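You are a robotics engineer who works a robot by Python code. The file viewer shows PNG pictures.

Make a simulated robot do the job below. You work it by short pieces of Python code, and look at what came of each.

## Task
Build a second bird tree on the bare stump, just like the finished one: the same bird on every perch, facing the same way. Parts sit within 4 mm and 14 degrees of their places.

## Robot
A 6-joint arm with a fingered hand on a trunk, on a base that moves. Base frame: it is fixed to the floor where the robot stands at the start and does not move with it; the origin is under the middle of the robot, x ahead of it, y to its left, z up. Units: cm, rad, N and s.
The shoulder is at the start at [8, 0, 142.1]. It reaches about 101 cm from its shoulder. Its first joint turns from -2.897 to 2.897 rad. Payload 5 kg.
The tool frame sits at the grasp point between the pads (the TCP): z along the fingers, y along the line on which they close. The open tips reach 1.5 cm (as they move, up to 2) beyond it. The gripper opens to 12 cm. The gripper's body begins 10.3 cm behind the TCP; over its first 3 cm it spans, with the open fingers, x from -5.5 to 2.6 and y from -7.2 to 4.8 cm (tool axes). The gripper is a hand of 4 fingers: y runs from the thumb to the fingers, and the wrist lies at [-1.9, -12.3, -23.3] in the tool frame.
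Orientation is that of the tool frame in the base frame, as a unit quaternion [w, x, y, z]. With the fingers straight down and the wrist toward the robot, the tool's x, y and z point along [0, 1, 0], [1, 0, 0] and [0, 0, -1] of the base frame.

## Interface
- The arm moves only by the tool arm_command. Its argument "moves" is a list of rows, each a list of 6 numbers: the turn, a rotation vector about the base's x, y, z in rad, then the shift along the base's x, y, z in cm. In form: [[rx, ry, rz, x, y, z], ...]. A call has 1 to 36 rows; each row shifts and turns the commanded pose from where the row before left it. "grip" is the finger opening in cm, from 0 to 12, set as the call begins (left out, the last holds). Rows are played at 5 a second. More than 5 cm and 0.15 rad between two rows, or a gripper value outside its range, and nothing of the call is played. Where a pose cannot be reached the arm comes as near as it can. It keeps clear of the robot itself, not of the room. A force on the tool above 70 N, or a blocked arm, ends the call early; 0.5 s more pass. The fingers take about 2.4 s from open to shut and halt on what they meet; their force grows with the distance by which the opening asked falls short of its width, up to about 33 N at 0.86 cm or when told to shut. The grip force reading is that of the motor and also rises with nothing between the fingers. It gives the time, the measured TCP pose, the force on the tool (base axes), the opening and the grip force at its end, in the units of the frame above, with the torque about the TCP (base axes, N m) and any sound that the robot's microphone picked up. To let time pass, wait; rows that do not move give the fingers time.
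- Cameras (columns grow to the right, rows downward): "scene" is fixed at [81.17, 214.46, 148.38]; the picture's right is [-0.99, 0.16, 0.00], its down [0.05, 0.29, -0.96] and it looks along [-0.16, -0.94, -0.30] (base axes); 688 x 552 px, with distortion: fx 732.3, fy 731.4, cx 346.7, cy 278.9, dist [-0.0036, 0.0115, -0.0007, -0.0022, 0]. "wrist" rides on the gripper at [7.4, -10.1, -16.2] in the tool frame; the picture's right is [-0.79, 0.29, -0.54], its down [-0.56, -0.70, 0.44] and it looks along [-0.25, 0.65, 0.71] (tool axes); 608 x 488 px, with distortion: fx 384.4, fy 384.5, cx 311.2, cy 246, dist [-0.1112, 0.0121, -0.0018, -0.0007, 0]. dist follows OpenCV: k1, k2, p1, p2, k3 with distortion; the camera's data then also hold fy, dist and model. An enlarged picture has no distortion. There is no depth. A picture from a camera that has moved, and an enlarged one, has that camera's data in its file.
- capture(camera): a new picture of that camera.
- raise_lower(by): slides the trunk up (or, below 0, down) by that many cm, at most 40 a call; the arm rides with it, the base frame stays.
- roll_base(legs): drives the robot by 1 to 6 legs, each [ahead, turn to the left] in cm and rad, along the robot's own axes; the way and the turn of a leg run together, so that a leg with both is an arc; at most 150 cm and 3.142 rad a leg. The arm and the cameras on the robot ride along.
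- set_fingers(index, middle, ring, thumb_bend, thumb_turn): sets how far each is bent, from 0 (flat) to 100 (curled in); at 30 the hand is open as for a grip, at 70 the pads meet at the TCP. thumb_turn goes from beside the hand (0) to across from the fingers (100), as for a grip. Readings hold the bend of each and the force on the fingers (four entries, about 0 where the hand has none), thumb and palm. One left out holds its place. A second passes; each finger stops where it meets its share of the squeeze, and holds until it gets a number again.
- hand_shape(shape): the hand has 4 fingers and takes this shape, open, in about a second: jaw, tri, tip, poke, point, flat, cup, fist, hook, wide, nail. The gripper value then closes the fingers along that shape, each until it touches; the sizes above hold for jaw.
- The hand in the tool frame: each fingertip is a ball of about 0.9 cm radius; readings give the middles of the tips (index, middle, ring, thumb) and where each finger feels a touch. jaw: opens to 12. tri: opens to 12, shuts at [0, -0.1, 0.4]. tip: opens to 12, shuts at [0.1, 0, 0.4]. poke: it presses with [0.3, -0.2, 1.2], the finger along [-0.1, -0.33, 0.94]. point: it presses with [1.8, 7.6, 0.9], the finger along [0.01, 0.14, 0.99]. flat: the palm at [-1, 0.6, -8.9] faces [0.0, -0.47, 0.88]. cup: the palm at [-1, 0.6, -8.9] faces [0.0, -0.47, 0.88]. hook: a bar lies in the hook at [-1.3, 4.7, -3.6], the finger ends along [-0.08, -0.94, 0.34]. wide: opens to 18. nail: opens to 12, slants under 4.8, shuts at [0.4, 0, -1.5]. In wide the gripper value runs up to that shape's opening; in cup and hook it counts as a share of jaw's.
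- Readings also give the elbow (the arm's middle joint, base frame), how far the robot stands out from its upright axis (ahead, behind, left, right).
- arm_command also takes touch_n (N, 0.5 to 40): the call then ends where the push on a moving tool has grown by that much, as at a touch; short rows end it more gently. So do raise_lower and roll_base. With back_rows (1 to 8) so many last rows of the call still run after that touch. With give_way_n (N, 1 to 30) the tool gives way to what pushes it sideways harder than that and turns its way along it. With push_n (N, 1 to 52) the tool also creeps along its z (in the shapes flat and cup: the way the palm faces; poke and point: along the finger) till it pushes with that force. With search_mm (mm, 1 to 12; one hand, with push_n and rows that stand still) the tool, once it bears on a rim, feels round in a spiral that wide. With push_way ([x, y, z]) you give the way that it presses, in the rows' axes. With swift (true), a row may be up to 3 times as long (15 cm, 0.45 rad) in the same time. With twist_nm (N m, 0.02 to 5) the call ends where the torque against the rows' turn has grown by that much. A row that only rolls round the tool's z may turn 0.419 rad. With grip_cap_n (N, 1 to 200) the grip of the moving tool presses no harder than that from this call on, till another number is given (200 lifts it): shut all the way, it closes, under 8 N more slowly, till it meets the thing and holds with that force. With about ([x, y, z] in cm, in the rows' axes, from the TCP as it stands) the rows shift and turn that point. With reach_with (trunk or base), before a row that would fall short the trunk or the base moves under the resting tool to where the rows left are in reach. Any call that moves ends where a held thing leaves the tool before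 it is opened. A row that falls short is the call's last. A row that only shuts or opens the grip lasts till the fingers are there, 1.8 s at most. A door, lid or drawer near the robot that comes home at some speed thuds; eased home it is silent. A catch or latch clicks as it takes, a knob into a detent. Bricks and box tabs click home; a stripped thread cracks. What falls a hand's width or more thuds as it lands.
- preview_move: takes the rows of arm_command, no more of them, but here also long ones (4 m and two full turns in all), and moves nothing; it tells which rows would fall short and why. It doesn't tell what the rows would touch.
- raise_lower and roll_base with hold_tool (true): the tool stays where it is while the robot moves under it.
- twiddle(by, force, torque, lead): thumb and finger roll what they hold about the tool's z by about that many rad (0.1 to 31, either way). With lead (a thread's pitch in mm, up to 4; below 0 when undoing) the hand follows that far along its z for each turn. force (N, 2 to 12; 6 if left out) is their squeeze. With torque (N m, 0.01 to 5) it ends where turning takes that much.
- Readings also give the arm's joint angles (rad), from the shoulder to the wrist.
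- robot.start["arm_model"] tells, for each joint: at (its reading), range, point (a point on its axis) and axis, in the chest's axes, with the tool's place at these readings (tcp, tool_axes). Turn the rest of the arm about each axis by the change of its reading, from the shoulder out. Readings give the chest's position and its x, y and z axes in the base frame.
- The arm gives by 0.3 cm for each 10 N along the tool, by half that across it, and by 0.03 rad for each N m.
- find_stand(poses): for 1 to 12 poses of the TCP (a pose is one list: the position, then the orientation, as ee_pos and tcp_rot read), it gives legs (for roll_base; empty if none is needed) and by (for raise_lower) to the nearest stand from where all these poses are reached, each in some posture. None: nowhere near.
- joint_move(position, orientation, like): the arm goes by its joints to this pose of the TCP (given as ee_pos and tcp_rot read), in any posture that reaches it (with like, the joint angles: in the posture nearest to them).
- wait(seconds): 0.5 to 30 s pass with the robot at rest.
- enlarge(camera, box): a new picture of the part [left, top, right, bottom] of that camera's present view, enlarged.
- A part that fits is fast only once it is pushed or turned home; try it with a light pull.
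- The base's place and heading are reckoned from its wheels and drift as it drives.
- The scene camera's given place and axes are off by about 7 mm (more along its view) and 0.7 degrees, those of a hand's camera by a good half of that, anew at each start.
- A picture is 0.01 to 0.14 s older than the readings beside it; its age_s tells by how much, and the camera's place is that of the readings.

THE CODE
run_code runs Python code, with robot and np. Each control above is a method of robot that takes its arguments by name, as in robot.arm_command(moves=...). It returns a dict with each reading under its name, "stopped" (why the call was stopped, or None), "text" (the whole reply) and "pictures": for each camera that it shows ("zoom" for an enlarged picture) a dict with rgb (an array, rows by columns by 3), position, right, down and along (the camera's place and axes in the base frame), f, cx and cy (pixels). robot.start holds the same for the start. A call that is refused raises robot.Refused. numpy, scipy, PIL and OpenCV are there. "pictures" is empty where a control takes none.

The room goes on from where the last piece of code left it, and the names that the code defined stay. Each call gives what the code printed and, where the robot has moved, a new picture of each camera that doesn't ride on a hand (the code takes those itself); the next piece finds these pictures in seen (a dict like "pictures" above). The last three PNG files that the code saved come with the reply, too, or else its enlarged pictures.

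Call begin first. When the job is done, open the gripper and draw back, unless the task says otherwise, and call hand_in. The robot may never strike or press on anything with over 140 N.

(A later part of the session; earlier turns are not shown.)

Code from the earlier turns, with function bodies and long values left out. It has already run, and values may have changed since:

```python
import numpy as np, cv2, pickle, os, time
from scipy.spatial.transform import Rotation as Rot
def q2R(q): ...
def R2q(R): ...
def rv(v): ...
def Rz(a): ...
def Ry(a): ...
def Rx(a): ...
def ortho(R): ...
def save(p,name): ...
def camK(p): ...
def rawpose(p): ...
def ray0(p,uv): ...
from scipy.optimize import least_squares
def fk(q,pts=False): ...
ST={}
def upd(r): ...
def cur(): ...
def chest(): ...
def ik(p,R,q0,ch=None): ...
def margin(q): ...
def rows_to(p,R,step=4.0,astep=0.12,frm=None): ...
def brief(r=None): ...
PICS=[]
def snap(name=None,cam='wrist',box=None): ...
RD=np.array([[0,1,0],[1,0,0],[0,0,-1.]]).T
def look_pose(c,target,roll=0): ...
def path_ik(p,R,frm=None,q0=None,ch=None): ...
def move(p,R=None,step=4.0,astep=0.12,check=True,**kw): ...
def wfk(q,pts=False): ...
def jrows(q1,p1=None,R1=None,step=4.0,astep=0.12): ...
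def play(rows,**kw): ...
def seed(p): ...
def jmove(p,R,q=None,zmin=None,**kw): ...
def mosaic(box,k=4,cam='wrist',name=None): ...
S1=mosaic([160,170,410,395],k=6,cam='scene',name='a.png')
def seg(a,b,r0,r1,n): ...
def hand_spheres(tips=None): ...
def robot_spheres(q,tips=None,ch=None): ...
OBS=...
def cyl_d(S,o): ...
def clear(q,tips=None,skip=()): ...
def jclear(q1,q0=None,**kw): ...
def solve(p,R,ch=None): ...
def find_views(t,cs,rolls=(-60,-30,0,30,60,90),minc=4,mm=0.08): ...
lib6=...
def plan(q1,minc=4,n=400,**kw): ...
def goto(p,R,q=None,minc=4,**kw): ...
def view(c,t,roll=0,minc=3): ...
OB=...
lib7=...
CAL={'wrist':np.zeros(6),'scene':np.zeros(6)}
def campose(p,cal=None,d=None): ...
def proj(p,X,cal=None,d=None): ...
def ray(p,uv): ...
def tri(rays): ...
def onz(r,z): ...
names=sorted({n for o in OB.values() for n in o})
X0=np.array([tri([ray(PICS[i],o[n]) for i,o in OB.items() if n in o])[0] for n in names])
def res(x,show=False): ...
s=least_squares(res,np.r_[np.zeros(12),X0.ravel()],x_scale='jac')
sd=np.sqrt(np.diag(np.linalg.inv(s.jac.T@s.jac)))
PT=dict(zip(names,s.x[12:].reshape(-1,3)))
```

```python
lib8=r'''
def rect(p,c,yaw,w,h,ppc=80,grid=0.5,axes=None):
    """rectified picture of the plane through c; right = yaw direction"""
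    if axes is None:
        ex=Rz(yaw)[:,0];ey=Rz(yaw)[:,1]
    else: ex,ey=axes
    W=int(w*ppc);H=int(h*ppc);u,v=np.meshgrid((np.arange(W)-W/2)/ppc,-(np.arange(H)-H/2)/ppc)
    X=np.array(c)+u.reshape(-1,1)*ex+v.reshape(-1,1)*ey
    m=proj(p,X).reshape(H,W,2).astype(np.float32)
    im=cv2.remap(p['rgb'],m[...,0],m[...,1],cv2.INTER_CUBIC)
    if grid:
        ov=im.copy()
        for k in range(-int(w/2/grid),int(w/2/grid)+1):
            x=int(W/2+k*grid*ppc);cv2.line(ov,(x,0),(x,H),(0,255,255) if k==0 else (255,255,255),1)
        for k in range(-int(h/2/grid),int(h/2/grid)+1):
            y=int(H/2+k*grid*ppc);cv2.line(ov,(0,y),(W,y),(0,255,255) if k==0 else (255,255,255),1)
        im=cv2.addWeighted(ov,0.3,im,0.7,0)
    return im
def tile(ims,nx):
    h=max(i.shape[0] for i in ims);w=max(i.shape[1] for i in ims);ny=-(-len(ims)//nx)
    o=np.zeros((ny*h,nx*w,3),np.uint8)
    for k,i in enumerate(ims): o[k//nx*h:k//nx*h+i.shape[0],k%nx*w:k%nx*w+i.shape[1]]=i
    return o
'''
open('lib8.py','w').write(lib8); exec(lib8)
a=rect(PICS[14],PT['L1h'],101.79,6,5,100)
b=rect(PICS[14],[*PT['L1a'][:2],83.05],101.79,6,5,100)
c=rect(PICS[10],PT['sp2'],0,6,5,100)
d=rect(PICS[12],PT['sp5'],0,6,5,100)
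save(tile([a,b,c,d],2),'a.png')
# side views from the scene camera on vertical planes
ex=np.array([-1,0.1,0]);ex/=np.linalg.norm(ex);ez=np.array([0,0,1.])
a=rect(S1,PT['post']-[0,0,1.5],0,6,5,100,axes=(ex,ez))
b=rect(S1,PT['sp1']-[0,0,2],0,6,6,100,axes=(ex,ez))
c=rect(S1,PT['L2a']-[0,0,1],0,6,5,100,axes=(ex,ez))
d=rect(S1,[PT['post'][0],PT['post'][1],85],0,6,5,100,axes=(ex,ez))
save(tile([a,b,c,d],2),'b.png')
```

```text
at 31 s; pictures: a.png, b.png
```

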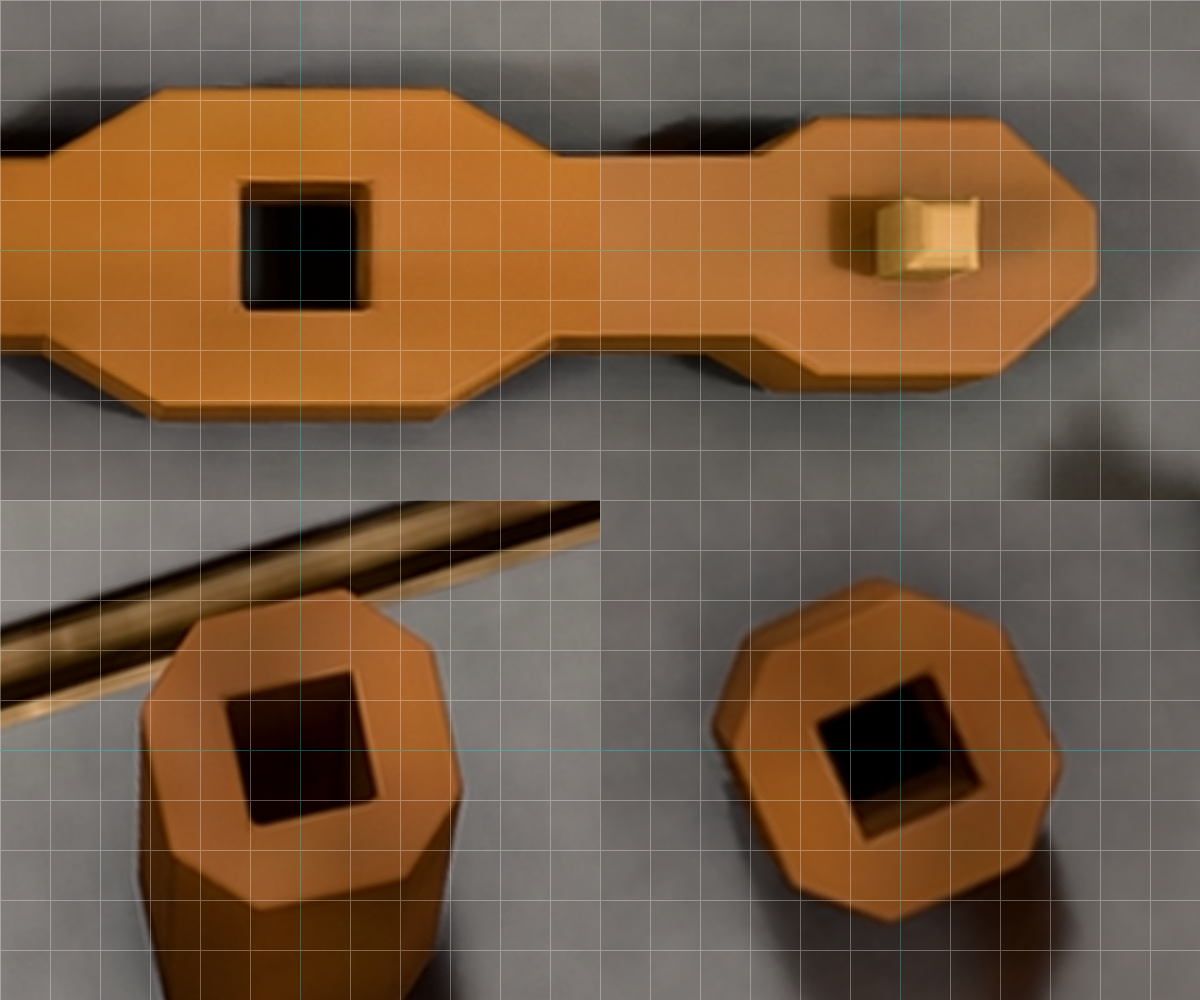

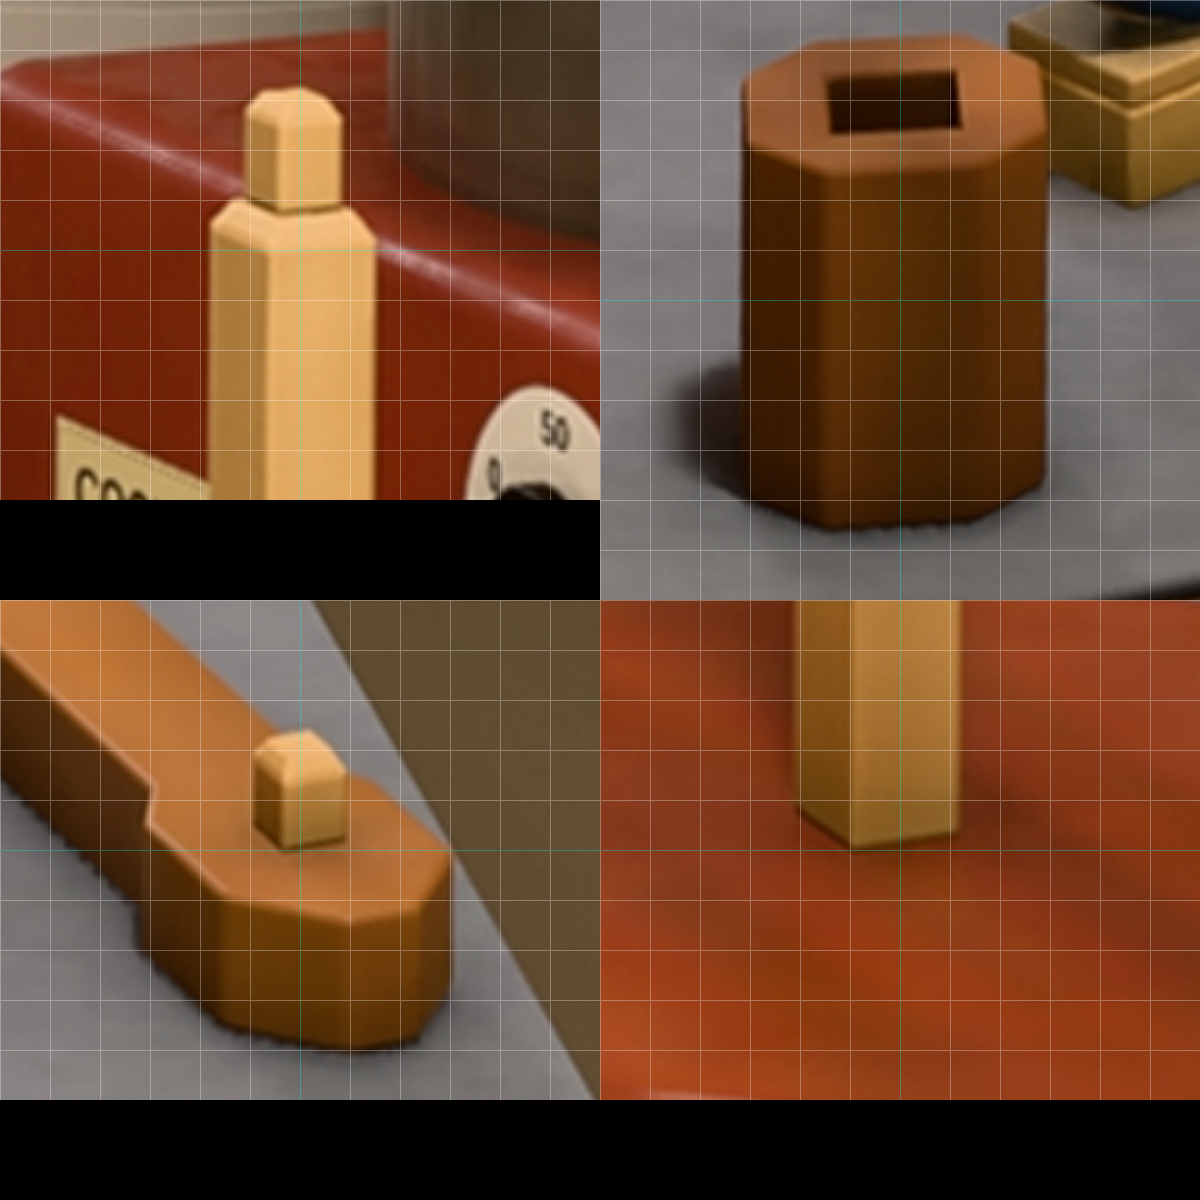

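```python
OBS.update({'post':(44,43.6,1.5,0,112),'stump':(44,43.6,8,0,85.5),'table':(60,30,300,0,81.85)})
p=np.array([48,68,116.]);R=Rz(-10)@RD
q,e=solve(p,R);print(q,e,clear(q))
goto(p,R,q)
upd(robot.hand_shape(shape='tip'))
def zoom_at(X,half=12,cam='scene',name=None):
    b=snap(cam=cam);H,W=b['rgb'].shape[:2];uv=proj(b,X)[0];c,_=campose(b)
    hw=max(half*b['f']/np.linalg.norm(np.array(X)-c),W/12);hh=hw*H/W
    x=min(max(uv[0],hw),W-hw);y=min(max(uv[1],hh),H-hh)
    return snap(name,cam,[x-hw,y-hh,x+hw,y+hh])
ims=[];wims=[]
for g in [8,5,3,2,0]:
    r=upd(robot.arm_command(moves=[[0]*6]*3,grip=g));print(g,r['opening'],r['bend'],r['fingertips'])
    if g in (5,2):
        pc,Rc=cur();z=zoom_at(pc-Rc[:,2]*6,14)
        ims.append(rect(z,pc-Rc[:,2]*7,0,22,20,32,grid=1,axes=(-Rc[:,1],-Rc[:,2])));wims.append(snap()['rgb'])
save(tile(ims+wims,2),'a.png')
```

```text
[-1.187  1.259  0.     0.208 -0.646 -1.357  1.466] 0.00855440980348372 (21.253407125931627, 'post')
jmove err [-0.006 -0.168  0.156] [ 0.012 -0.068 -0.121] q [0.094, 0.929, 0.0, 1.182, 0.531, -1.484, 0.005]
jmove err [ 3.75 -2.27 -0.46] [ 0.707  3.435 -0.55 ] q [-1.107, 1.278, 0.0, 0.171, -0.581, -1.314, 1.405]
8 7.75 [43.0, 93.0, 95.0, 45.0, 99.0] [[0.03, 4.92, 0.51], [-1.11, -0.37, -5.42], [-3.37, -0.9, -6.46], [-0.08, -5.07, 0.32]]
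5 4.91 [53.0, 93.0, 95.0, 53.0, 100.0] [[0.0, 3.44, 0.39], [-1.12, -0.41, -5.51], [-3.25, -0.8, -6.46], [-0.03, -3.53, 0.31]]
3 2.93 [59.0, 93.0, 95.0, 60.0, 100.0] [[0.17, 2.35, 0.49], [-1.12, -0.41, -5.51], [-3.34, -0.74, -6.57], [-0.08, -2.47, 0.36]]
2 2.15 [63.0, 93.0, 95.0, 63.0, 100.0] [[0.23, 1.89, 0.56], [-1.12, -0.38, -5.51], [-3.34, -0.74, -6.57], [-0.03, -1.97, 0.39]]
0 0.0 [70.0, 98.0, 99.0, 70.0, 100.0] [[0.21, 0.65, 0.49], [-1.03, -0.56, -6.31], [-3.32, -0.79, -7.32], [-0.05, -0.56, 0.36]]
at 47 s; pictures: scene, a.png
```

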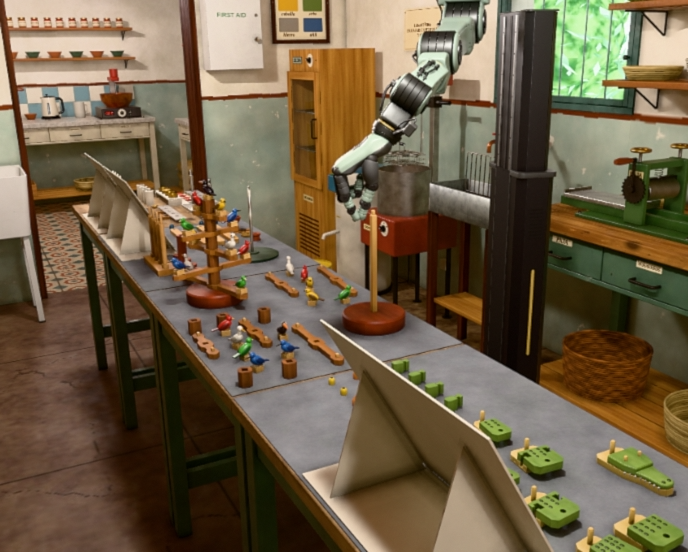

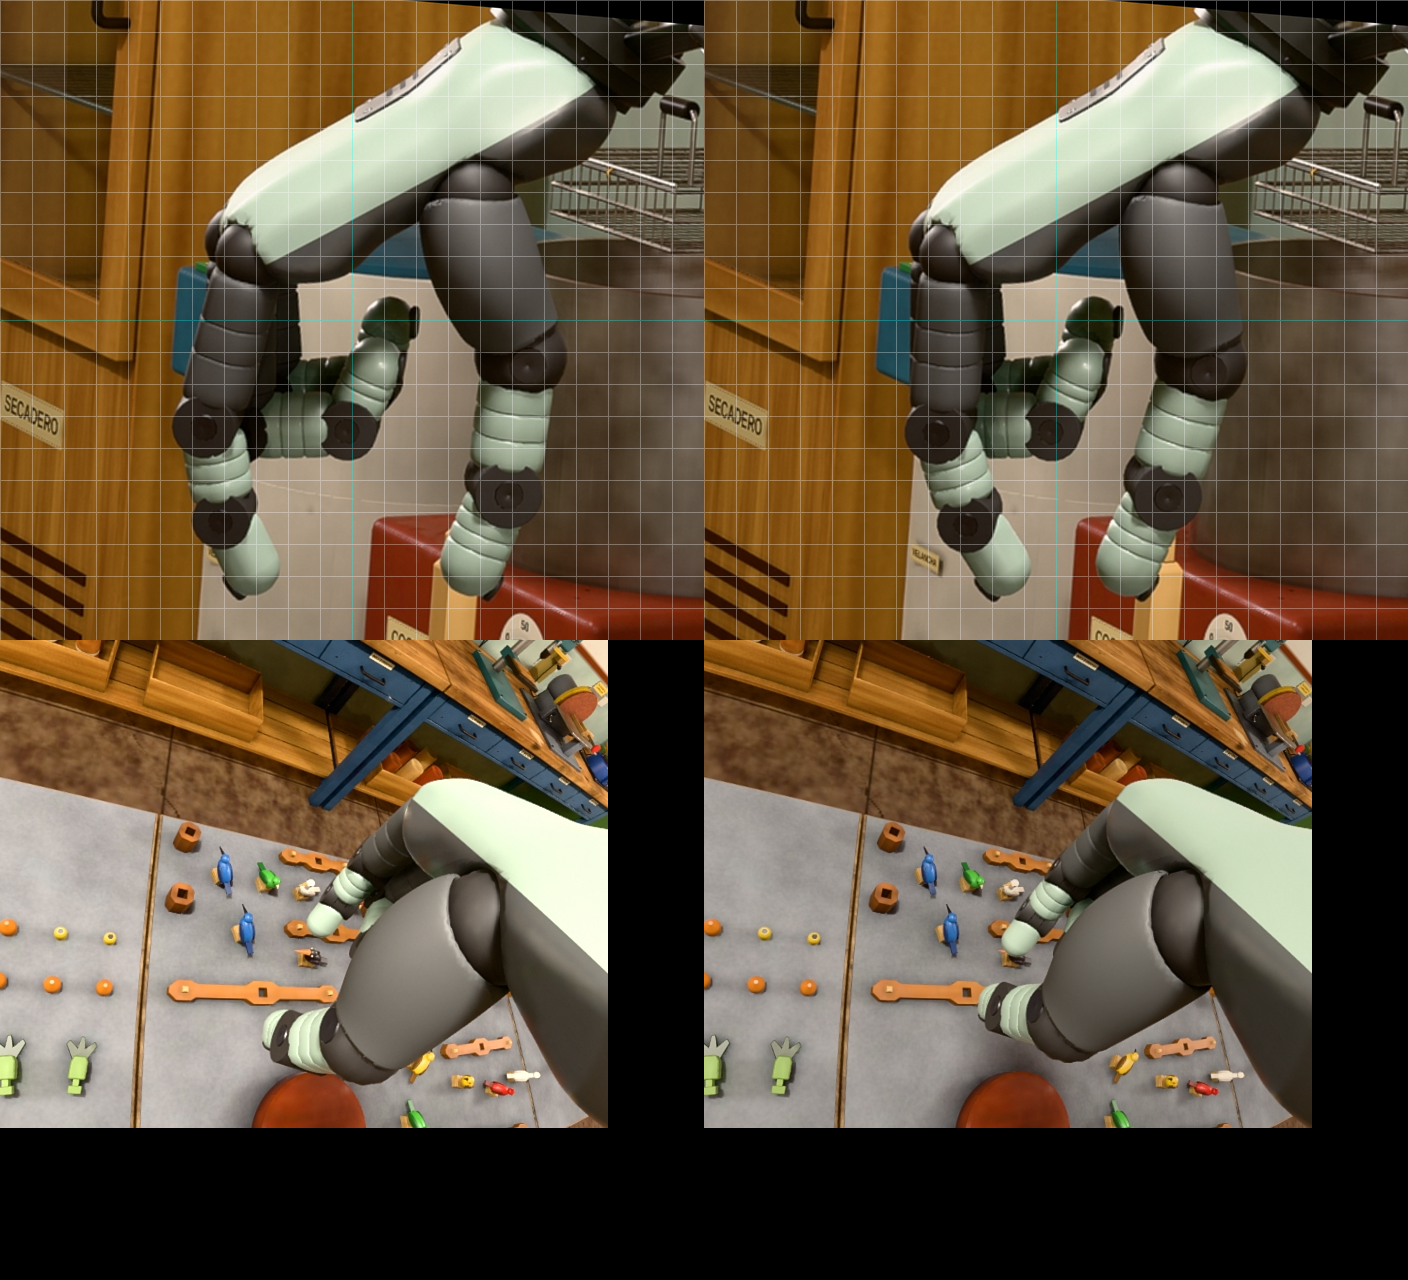

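```python
BO=dict(
blue1=({6:(925,250),10:(508,518),8:(511,1139)},{6:(860,368),10:(609,692),8:(657,1143)}),
blue2=({6:(835,392),10:(626,743),8:(699,1057)},{6:(762,507),10:(717,920),8:(838,1068)}),
green1=({6:(954,443),10:(776,631),12:(153,412),8:(564,1020)},{6:(1004,379),10:(730,513),12:(173,308),8:(446,1126)}),
white1=({6:(1005,481),10:(864,594),12:(238,425),8:(518,972)},{6:(1089,568),12:(406,470),8:(413,1016)}),
red1=({6:(1122,699),12:(518,582),8:(451,893)},{6:(1197,652),12:(568,495),8:(315,965)}),
toucan=({6:(832,584),10:(869,897),12:(115,637),8:(771,953)},{6:(909,712),10:(1084,884),12:(308,715),16:(192,929)}),
yellow1=({6:(900,1198),12:(584,1132),14:(408,763),8:(860,729)},{6:(769,1193),12:(468,1205),14:(343,930),8:(990,780)}),
green2=({6:(605,1330),12:(381,1412),14:(272,1204)},{6:(713,1215),12:(424,1259),14:(316,1011),8:(1048,778)}),
yellow2=({12:(682,1276),14:(627,902)},{12:(763,1313),14:(824,935)}),
red2=({12:(906,1414),14:(1099,987)},{12:(823,1324),14:(926,920)}),
white2=({12:(1076,1403)},{12:(950,1344),14:(1158,881),8:(798,622)}))
BT={}
for n,(b,t) in BO.items():
    T,et=tri([ray(PICS[i],uv) for i,uv in t.items()])
    if len(b)>1: B,eb=tri([ray(PICS[i],uv) for i,uv in b.items()])
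    else: B=onz(ray(PICS[12],b[12]),BT['white1'][0][2]);eb=0
    d=B-T;BT[n]=(B,T,np.degrees(np.arctan2(d[1],d[0])));print(n,B,eb,T,et,'yaw %.1f len %.2f'%(BT[n][2],np.hypot(*d[:2])))
ims=[]
for n,i in [('blue1',8),('blue2',8),('yellow1',8),('red1',8),('white1',16),('toucan',16)]:
    B,T,y=BT[n];ex=Rz(y)[:,0];c=T+ex*3.6;c[2]=84.85
    ims.append(rect(PICS[i],c,0,10,8,60,axes=(ex,np.array([0,0,1.]))))
save(tile(ims,3),'a.png')
```

```text
blue1 [77.542 68.163 85.657] [0.015, 0.05, 0.062] [72.377 63.894 83.207] [0.2, 0.09, 0.152] yaw 39.6 len 6.70
blue2 [70.371 62.175 85.722] [0.015, 0.033, 0.034] [64.991 58.246 83.178] [0.164, 0.061, 0.116] yaw 36.1 len 6.66
green1 [75.15  57.788 85.912] [0.104, 0.093, 0.115, 0.002] [79.842 60.941 83.349] [0.041, 0.069, 0.088, 0.004] yaw -146.1 len 5.65
white1 [76.706 54.927 86.914] [0.103, 0.082, 0.109, 0.013] [80.65  49.529 83.303] [0.032, 0.159, 0.172] yaw 126.2 len 6.69
red1 [78.932 42.337 85.777] [0.047, 0.047, 0.014] [84.642 43.234 83.481] [0.071, 0.059, 0.015] yaw -171.1 len 5.78
toucan [66.756 52.846 86.015] [0.086, 0.088, 0.099, 0.03] [68.595 45.598 83.615] [0.012, 0.06, 0.059, 0.023] yaw 104.2 len 7.48
yellow1 [59.966 24.368 85.687] [0.072, 0.06, 0.077, 0.087] [54.37  26.348 83.366] [0.01, 0.069, 0.039, 0.089] yaw -19.5 len 5.94
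green2 [46.318 24.8   86.046] [0.019, 0.037, 0.053] [51.646 26.536 83.329] [0.046, 0.062, 0.043, 0.037] yaw -162.0 len 5.60
yellow2 [56.721 16.275 85.842] [0.066, 0.066] [56.782 10.301 83.342] [0.04, 0.04] yaw 90.6 len 5.97
red2 [56.424  1.371 85.649] [0.054, 0.054] [57.792  7.027 83.457] [0.051, 0.051] yaw -103.6 len 5.82
white2 [61.373 -7.006 86.914] 0 [60.238 -0.385 83.478] [0.065, 0.068, 0.029] yaw -80.3 len 6.72
at 47 s; pictures: a.png
```

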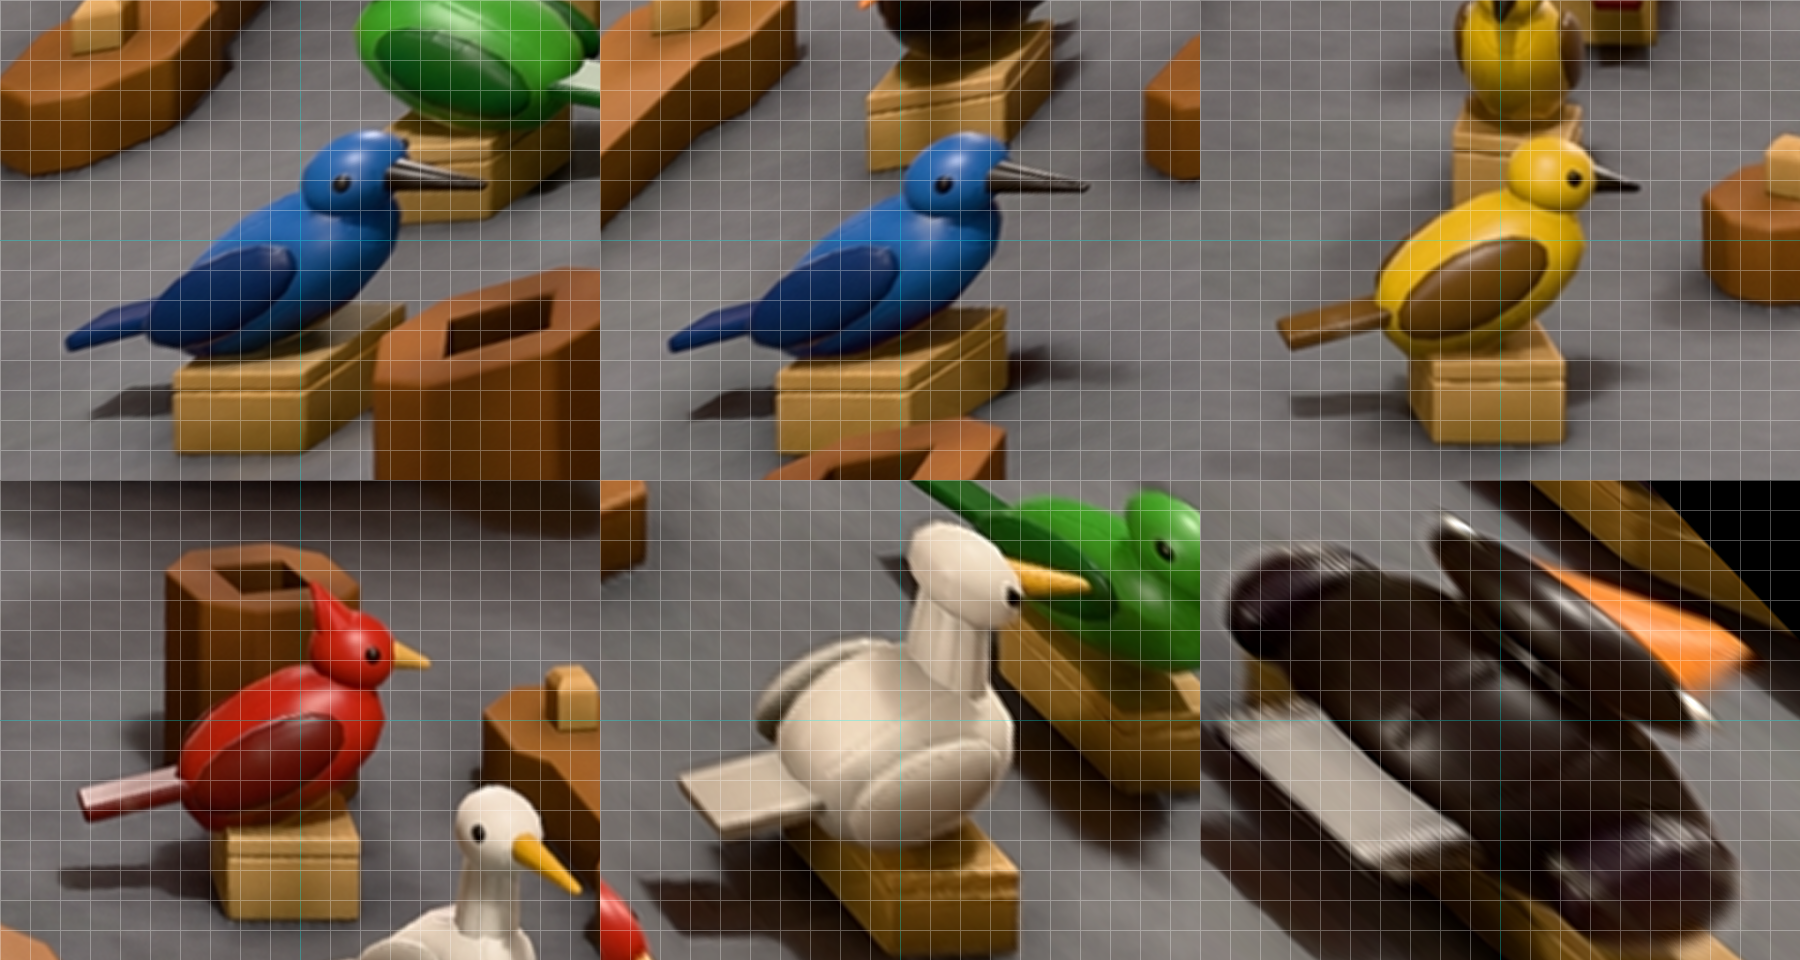

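```python
pc,Rc=cur();print(pc)
r=move(pc+[-2,-2,3],Rc,check=False);print(np.array(r['ee_pos'])-(pc+[-2,-2,3]),np.degrees(Rot.from_matrix(cur()[1]@Rc.T).as_rotvec()))
r=upd(robot.arm_command(moves=[[0]*6]*2,grip=4));print(r['opening'],r['bend'],r['fingertips'])
r=upd(robot.set_fingers(middle=48,ring=48));print(r['opening'],r['bend'],r['fingertips'])
r=upd(robot.wait(seconds=1));print(r['opening'],r['bend'],r['fingertips'])
r=upd(robot.set_fingers(index=63,thumb_bend=63));print(r['opening'],r['bend'],r['fingertips'])
r=upd(robot.arm_command(moves=[[0,0,0,0,0,0.5]]*2));print(r['text'])
pc,Rc=cur();z=zoom_at(pc-Rc[:,2]*6,14)
save(tile([rect(z,pc-Rc[:,2]*7,0,22,20,32,grid=1,axes=(-Rc[:,1],-Rc[:,2])),snap()['rgb']],2),'a.png')
```

```text
[ 51.98  65.61 115.54]
[ 0.   -0.33  0.29] [-0.013 -0.164  0.088]
3.95 [56.0, 93.0, 95.0, 57.0, 100.0] [[-0.02, 2.88, 0.45], [-1.13, -0.5, -5.65], [-3.26, -0.93, -6.48], [-0.05, -2.98, 0.31]]
4.43 [56.0, 77.0, 80.0, 56.0, 100.0] [[-0.02, 2.88, 0.45], [-1.27, 1.13, -2.5], [-3.47, 0.29, -3.57], [-0.05, -2.98, 0.31]]
4.39 [56.0, 62.0, 68.0, 57.0, 100.0] [[-0.02, 2.88, 0.45], [-1.37, 2.92, -0.7], [-3.53, 2.36, -1.37], [-0.05, -2.98, 0.31]]
2.56 [63.0, 48.0, 48.0, 63.0, 100.0] [[0.62, 1.86, 0.46], [-1.49, 4.24, 0.53], [-3.52, 4.17, -0.07], [0.1, -2.08, 0.35]]
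t: 54.8
ee_pos: [49.96, 63.33, 119.87]
tcp_rot: [-0.023, 0.769, 0.638, -0.02]
contact_force: [0.6, -0.7, 0.4]
torque: [0.03, 0.01, -0.02]
opening: 2.57
grasp_force: 0.0
shape: fingers
bend: [63.0, 48.0, 48.0, 63.0, 100.0]
finger forces: [0.0, 0.0, 0.0, 0.0, 0.0, 0.1]
fingertips: [[0.62, 1.86, 0.46], [-1.49, 4.24, 0.53], [-3.55, 4.28, 0.0], [0.1, -2.08, 0.35]]
joint angles: [-1.117, 1.023, 0.0, 0.836, -0.564, -1.667, 1.192]
elbow: [23.87, 33.24, 137.59]
joints allow a turn about the tool's z of: [0.175, -2.269]
trunk travel left (down, up): [-83.5, 0.5]
robot x, y, heading: [0.3, -0.17, 0.003]
stands out: [58.1, 29.6, 74.4, 33.8]
chest position: [-0.15, 0.07, 155.69]
chest axes: [[1.0, 0.0, 0.0001], [0.0, 1.0, -0.0002], [-0.0001, 0.0002, 1.0]]
at 55 s; pictures: scene, a.png
```

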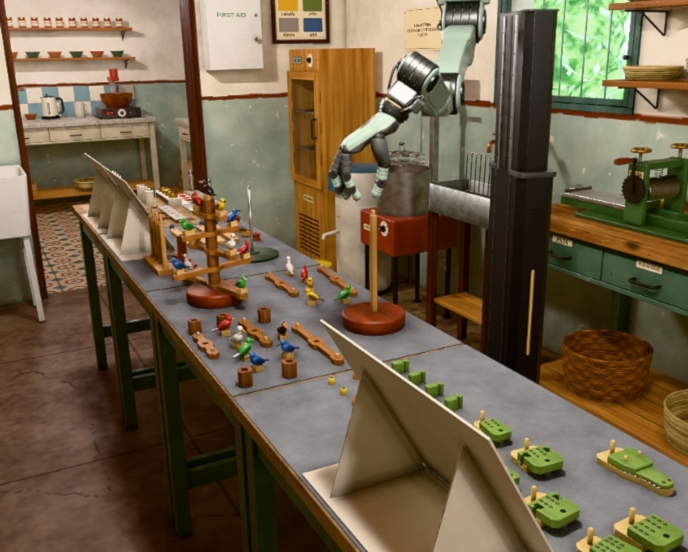

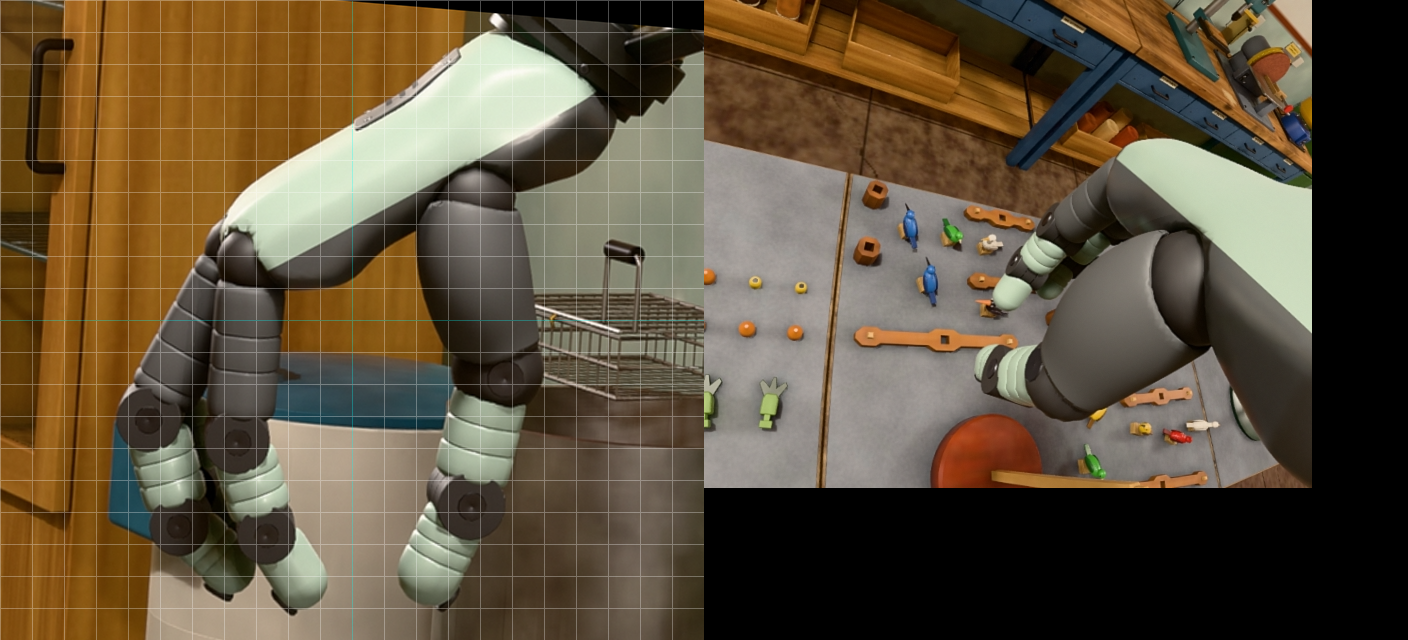

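```python
lib9=r'''
from scipy.ndimage import map_coordinates, gaussian_filter
class Model:
    def __init__(s): s.T=[];s.E=[];s.S=[]
    def quad(s,a,b,c,d): s.T+= [[a,b,c],[a,c,d]]
    def loft(s,o0,z0,o1,z1,vert=True,e0=True,e1=True):
        A=[np.array([*p,z0],float) for p in o0];B=[np.array([*p,z1],float) for p in o1];n=len(A)
        for i in range(n):
            j=(i+1)%n;s.quad(A[i],A[j],B[j],B[i])
            if vert: s.E.append([A[i],B[i]])
            if e0: s.E.append([A[i],A[j]])
            if e1: s.E.append([B[i],B[j]])
    def cap(s,o,z):
        A=[np.array([*p,z],float) for p in o]
        for i in range(1,len(A)-1): s.T.append([A[0],A[i],A[i+1]])
    def done(s,ds=0.12):
        s.T=np.array(s.T);P=[];D=[]
        for a,b in s.E:
            L=np.linalg.norm(b-a);n=max(1,int((L-0.15)/ds))
            for t in (np.linspace(0.09/L,1-0.09/L,n) if n>1 else [0.5]): P.append(a+(b-a)*t);D.append((b-a)/L)
        s.P=np.array(P);s.D=np.array(D);s.S=np.array(s.S).reshape(-1,4);return s
def sq(h,cx=0,cy=0,hy=None):
    hy=hy or h;return [(cx+h,cy+hy),(cx-h,cy+hy),(cx-h,cy-hy),(cx+h,cy-hy)]
def add_peg(m,cx,z,h=0.9):
    m.loft(sq(.35,cx),z,sq(.35,cx),z+h-.18,e1=False);m.loft(sq(.35,cx),z+h-.18,sq(.17,cx),z+h,False,False,False);m.cap(sq(.17,cx),z+h)
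def ringcap(m,half,z):
    # half: outline points with y>=0 from +x to -x; leaves the hole open
    xs=sorted(set([p[0] for p in half]+[-.65,.65]));hx=[p[0] for p in half][::-1];hy=[p[1] for p in half][::-1]
    for a,b in zip(xs[:-1],xs[1:]):
        ya,yb=np.interp([a,b],hx,hy);y0=.65 if (a>=-.651 and b<=.651) else 0
        for sg in (1,-1): m.quad(*[np.array([x,sg*y,z]) for x,y in [(a,y0),(b,y0),(b,yb),(a,ya)]])
BH=1.3;SH=3.6
def branch(L):
    m=Model();h=[(L+1.9,.4),(L+.92,1.29),(L-.92,1.29),(L-1.52,.9),(2.56,.9),(1.44,1.6)]
    half=h+[(-x,y) for x,y in h[::-1]];o=half+[(x,-y) for x,y in half[::-1]]
    m.loft(o,0,o,BH);m.loft(sq(.65),0,sq(.65),BH,False,False);ringcap(m,half,BH);ringcap(m,half,0)
    add_peg(m,L,BH);add_peg(m,-L,BH);return m.done(0.2)
def spacer():
    m=Model();half=[(1.5,.75),(.75,1.5),(-.75,1.5),(-1.5,.75)];o=half+[(x,-y) for x,y in half[::-1]]
    m.loft(o,0,o,SH);m.loft(sq(.65),0,sq(.65),SH,False,False);ringcap(m,half,SH);ringcap(m,half,0);return m.done()
def bird(a=1.08,b=1.08,h=1.35):
    m=Model();o=sq(a,hy=b);m.loft(o,0,o,h);m.cap(o,h);m.cap(o,0)
    m.S=[[-1.0,0,2.0,.95],[-.4,0,2.35,1.22],[.4,0,2.8,1.05],[.8,0,4.0,.75],[-2.2,0,1.7,.5],[-3,0,1.5,.5],[-1,.6,2.1,.7],[-1,-.6,2.1,.7]]
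    return m.done(0.1)
def post(H):
    m=Model();m.loft(sq(.6),0,sq(.6),H-.22,e1=False);m.loft(sq(.6),H-.22,sq(.38),H,False,False,False);m.cap(sq(.38),H);add_peg(m,0,H,1.0);return m.done(0.15)
def hit_tris(c,P,T):
    if len(T)==0 or len(P)==0: return np.zeros(len(P),bool)
    d=P-c;L=np.linalg.norm(d,axis=1);d=d/L[:,None];e1=T[:,1]-T[:,0];e2=T[:,2]-T[:,0];s=c-T[:,0]
    n=np.cross(e1,e2);det=-d@n.T;det=np.where(np.abs(det)<1e-12,1e-12,det)
    u=d@np.cross(e2,s).T/det;v=d@np.cross(s,e1).T/det;t=(s*n).sum(1)[None]/det
    return ((u>-1e-6)&(v>-1e-6)&(u+v<1+1e-6)&(t>0)&(t<L[:,None]-0.03)).any(1)
def hit_sph(c,P,S):
    if len(S)==0: return np.zeros(len(P),bool)
    d=P-c;L=np.linalg.norm(d,axis=1);d=d/L[:,None];o=S[:,:3]-c;t=np.clip(d@o.T,0,L[:,None])
    return ((o**2).sum(1)[None]-2*t*(d@o.T)+t*t<S[:,3]**2).any(1)
def finger_spheres(tips=None,aside=None,pad=0.0):
    tips=np.array(tips if tips is not None else ST['fingertips'],float);S=[]
    def chain(P,r): 
        for a,b,r0,r1 in zip(P[:-1],P[1:],r[:-1],r[1:]): S.append(seg(a,b,r0,r1,max(2,int(np.linalg.norm(np.array(a)-b)/0.5)+1)))
    for i,x in enumerate([0.85,-1.3,-3.4]):
        t=tips[i];K=np.array([x,3.6,-9.2 if i<2 else -9.0])
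        if t[2]<-3: 
            chain([K,np.array([x,3.4,-3.5]),np.array([x,.15,-3.6]),t],[1.3,1.05,.95,.9])
        else:
            w=t-K;w/=np.linalg.norm(w);n=np.array([0,w[2],-w[1]]);L=np.linalg.norm(t-K);bow=np.sqrt(max(10.6**2-L*L,0))
            chain([K,K+w*L*.55+n*bow*.36,K+w*L*.86+n*bow*.2,t],[1.35,1.05,.95,.9])
    t=tips[3];K=np.array([0.6,-3.9,-11.2]);w=t-K;L=np.linalg.norm(w);w/=L;n=-np.array([0,w[2],-w[1]])
    chain([K,K+w*L*.2+n*.5,K+w*L*.48+n*1.7,K+w*L*.81+n*1.1,t],[1.5,1.9,1.25,1.08,.92])
    for x in [1.0,-1.5,-4.0]: S.append(seg([x,2.0,-10.0],[x,-5.5,-14],1.9,2.0,9))
    S=np.vstack(S);S[:,3]+=pad;return S
def toolpose(p):
    return np.array(p['st']['ee_pos'],float),q2R(p['st']['tcp_rot'])
def hand_occ(p,pad=0.1):
    a,B=toolpose(p);S=finger_spheres(p['st']['fingertips'],pad=pad);S[:,:3]=S[:,:3]@B.T+a;return S
def vis_pts(p,m,t,R,occ=(),hand=True):
    c,_=campose(p);cl=R.T@(c-t);v=~hit_tris(cl,m.P,m.T)&~hit_sph(cl,m.P,m.S);W=m.P@R.T+t
    if hand: v&=~hit_sph(c,W,hand_occ(p))
    for mo,to,Ro in occ:
        if mo is m and np.allclose(to,t): continue
        c2=Ro.T@(c-to);P2=(W-to)@Ro;i=np.where(v)[0];v[i]&=~hit_tris(c2,P2[i],mo.T)&~hit_sph(c2,P2[i],mo.S)
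    uv=proj(p,W);H,Wd=p['rgb'].shape[:2];v&=(uv[:,0]>8)&(uv[:,0]<Wd-8)&(uv[:,1]>8)&(uv[:,1]<H-8)
    return v
_GI={}
def gimg(p):
    if p['id'] not in _GI:
        if len(_GI)>25: _GI.pop(next(iter(_GI)))
        _GI[p['id']]=cv2.GaussianBlur(np.sqrt(p['rgb'].astype(np.float32)+8)*16,(0,0),0.7)
    return _GI[p['id']]
def edge_match(p,W,D,rad):
    uv=proj(p,W);tg=proj(p,W+D*0.01)-uv;ln=np.linalg.norm(tg,axis=1);tg/=np.maximum(ln,1e-9)[:,None];n=np.c_[-tg[:,1],tg[:,0]]
    ppc=p['f']/np.linalg.norm(W.mean(0)-campose(p)[0]);r=max(rad*ppc,1.5);s=np.arange(-r-1.5,r+1.51,0.25);G=gimg(p);pr=0
    for a in (-1.2,0,1.2):
        X=(uv[:,None]+n[:,None]*s[None,:,None]+a*tg[:,None]).astype(np.float32)
        pr=pr+cv2.remap(G,X[...,0],X[...,1],cv2.INTER_CUBIC)/3
    g=np.linalg.norm(pr[:,4:]-pr[:,:-4],axis=2);s=s[2:-2]
    pk=np.zeros_like(g,bool);pk[:,1:-1]=(g[:,1:-1]>=g[:,:-2])&(g[:,1:-1]>g[:,2:])
    sc=np.where(pk,np.sqrt(g)*np.exp(-0.5*(s/(0.8*r))**2),0);k=sc.argmax(1);i=np.arange(len(k));gm=g[i,k]
    ok=(sc[i,k]>0)&(gm>5)&(ln>0.002*ppc)
    k=np.clip(k,1,g.shape[1]-2);a,b,c=g[i,k-1],g[i,k],g[i,k+1];off=np.clip(0.5*(a-c)/np.minimum(a-2*b+c,-1e-6),-1,1)*0.25
    return uv+n*(s[k]+off)[:,None],n,ok,np.clip(gm/20,0.3,1)
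def fit(posef,x0,items,prior=None,rads=(0.25,0.15,0.1,0.07,0.06),occ=(),hand=True,verbose=True):
    """posef(x,k)->(t,R) of item k=(picture,model)"""
    x=np.array(x0,float)
    for rad in rads:
        M=[]
        for k,(p,m) in enumerate(items):
            t,R=posef(x,k);v=vis_pts(p,m,t,R,occ,hand)
            if v.sum()<4: continue
            q,n,ok,w=edge_match(p,m.P[v]@R.T+t,m.D[v]@R.T,rad);M.append((k,p,m.P[v][ok],q[ok],n[ok],w[ok],v.sum()))
        def f(x,parts=False):
            o=[]
            for k,p,P,q,n,w,_ in M:
                t,R=posef(x,k);o.append(((proj(p,P@R.T+t)-q)*n).sum(1)*(1 if parts else w))
            if parts: return o
            o=np.concatenate(o);o=np.sign(o)*np.sqrt(2*np.log1p(0.5*(o/0.8)**2))*0.8
            return np.r_[o,prior(x)] if prior else o
        s=least_squares(f,x,x_scale='jac',max_nfev=15);x=s.x
    if verbose: print('   fit',[(m[1]['id'],len(r),int(m[6]),round(float(np.median(np.abs(r))),2) if len(r) else None) for m,r in zip(M,f(x,True))])
    return x
def overlay(p,objs,center=None,half=3,size=480,occ=(),hand=True):
    if center is None: center=objs[0][1]
    uv=proj(p,center)[0];hw=half*p['f']/((np.array(center)-campose(p)[0])@campose(p)[1][:,2]);k=size/2/hw
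    M=np.array([[k,0,size/2-k*uv[0]],[0,k,size/2-k*uv[1]]]);im=cv2.warpAffine(p['rgb'],M,(size,size),flags=cv2.INTER_CUBIC)
    for m,t,R in objs:
        v=vis_pts(p,m,t,R,occ,hand)
        for q in (proj(p,m.P[v]@R.T+t)-uv)*k+size/2: cv2.circle(im,(int(round(q[0]*4)),int(round(q[1]*4))),5,(0,255,255),-1,cv2.LINE_AA,2)
    cv2.putText(im,str(p['id']),(4,16),0,0.5,(255,255,255),1)
    return im
'''
open('lib9.py','w').write(lib9); exec(lib9)
LL={1:12.6,2:10.85,3:9.07,4:7.3,5:5.55}
MOD={'L%d'%k:branch(L) for k,L in LL.items()};MSP=spacer();MB=bird()
ZT=81.85
OBJ={}
for k in range(1,6):
    d=PT['L%da'%k]-PT['L%db'%k];OBJ['L%d'%k]=[MOD['L%d'%k],np.array([*PT['L%dh'%k][:2],ZT]),Rz(np.degrees(np.arctan2(d[1],d[0])))]
for n,(B,T,y) in BT.items():
    t=T+Rz(y)[:,0]*3.5;t[2]=ZT;OBJ[n]=[MB,t,Rz(y)]
def yawof(R): return float(np.degrees(np.arctan2(R[1,0],R[0,0])))
ims=[rect(PICS[i],PT[n],0,5,5,60) for n,i in [('sp1',10),('sp2',10),('sp3',12),('sp4',12),('sp5',12)]]
save(tile(ims,5),'b.png')
ims=[]
for n in ['yellow1','green2','blue2']:
    ps=[PICS[i] for i in ([8,12,14,6] if n!='blue2' else [8,10,6])]
    x=fit(lambda x,k:(x[:3],Rz(x[3])),[*OBJ[n][1],yawof(OBJ[n][2])],[(p,MB) for p in ps],occ=[o for k,o in OBJ.items() if k!=n])
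    print(n,x,OBJ[n][1],yawof(OBJ[n][2]))
    ims+=[overlay(p,[(MB,x[:3],Rz(x[3]))],half=2.5,size=400) for p in ps]
save(tile(ims,4),'a.png')
```

```text
fit [(8, 111, 114, 0.42), (12, 77, 77, 0.45), (14, 63, 90, 0.95), (6, 71, 72, 0.37)]
yellow1 [ 57.536  25.127  81.851 -17.951] [57.669 25.181 81.85 ] -19.491763879745026
   fit [(8, 102, 110, 0.23), (12, 59, 60, 0.56), (14, 45, 73, 0.79), (6, 66, 67, 0.3)]
green2 [  48.474   25.412   81.799 -161.649] [48.318 25.452 81.85 ] -161.95619031152907
   fit [(8, 95, 129, 0.6), (10, 43, 54, 0.64), (6, 49, 49, 0.77)]
blue2 [67.726 60.352 81.861 37.957] [67.817 60.31  81.85 ] 36.140959478854384
at 55 s; pictures: b.png, a.png
```

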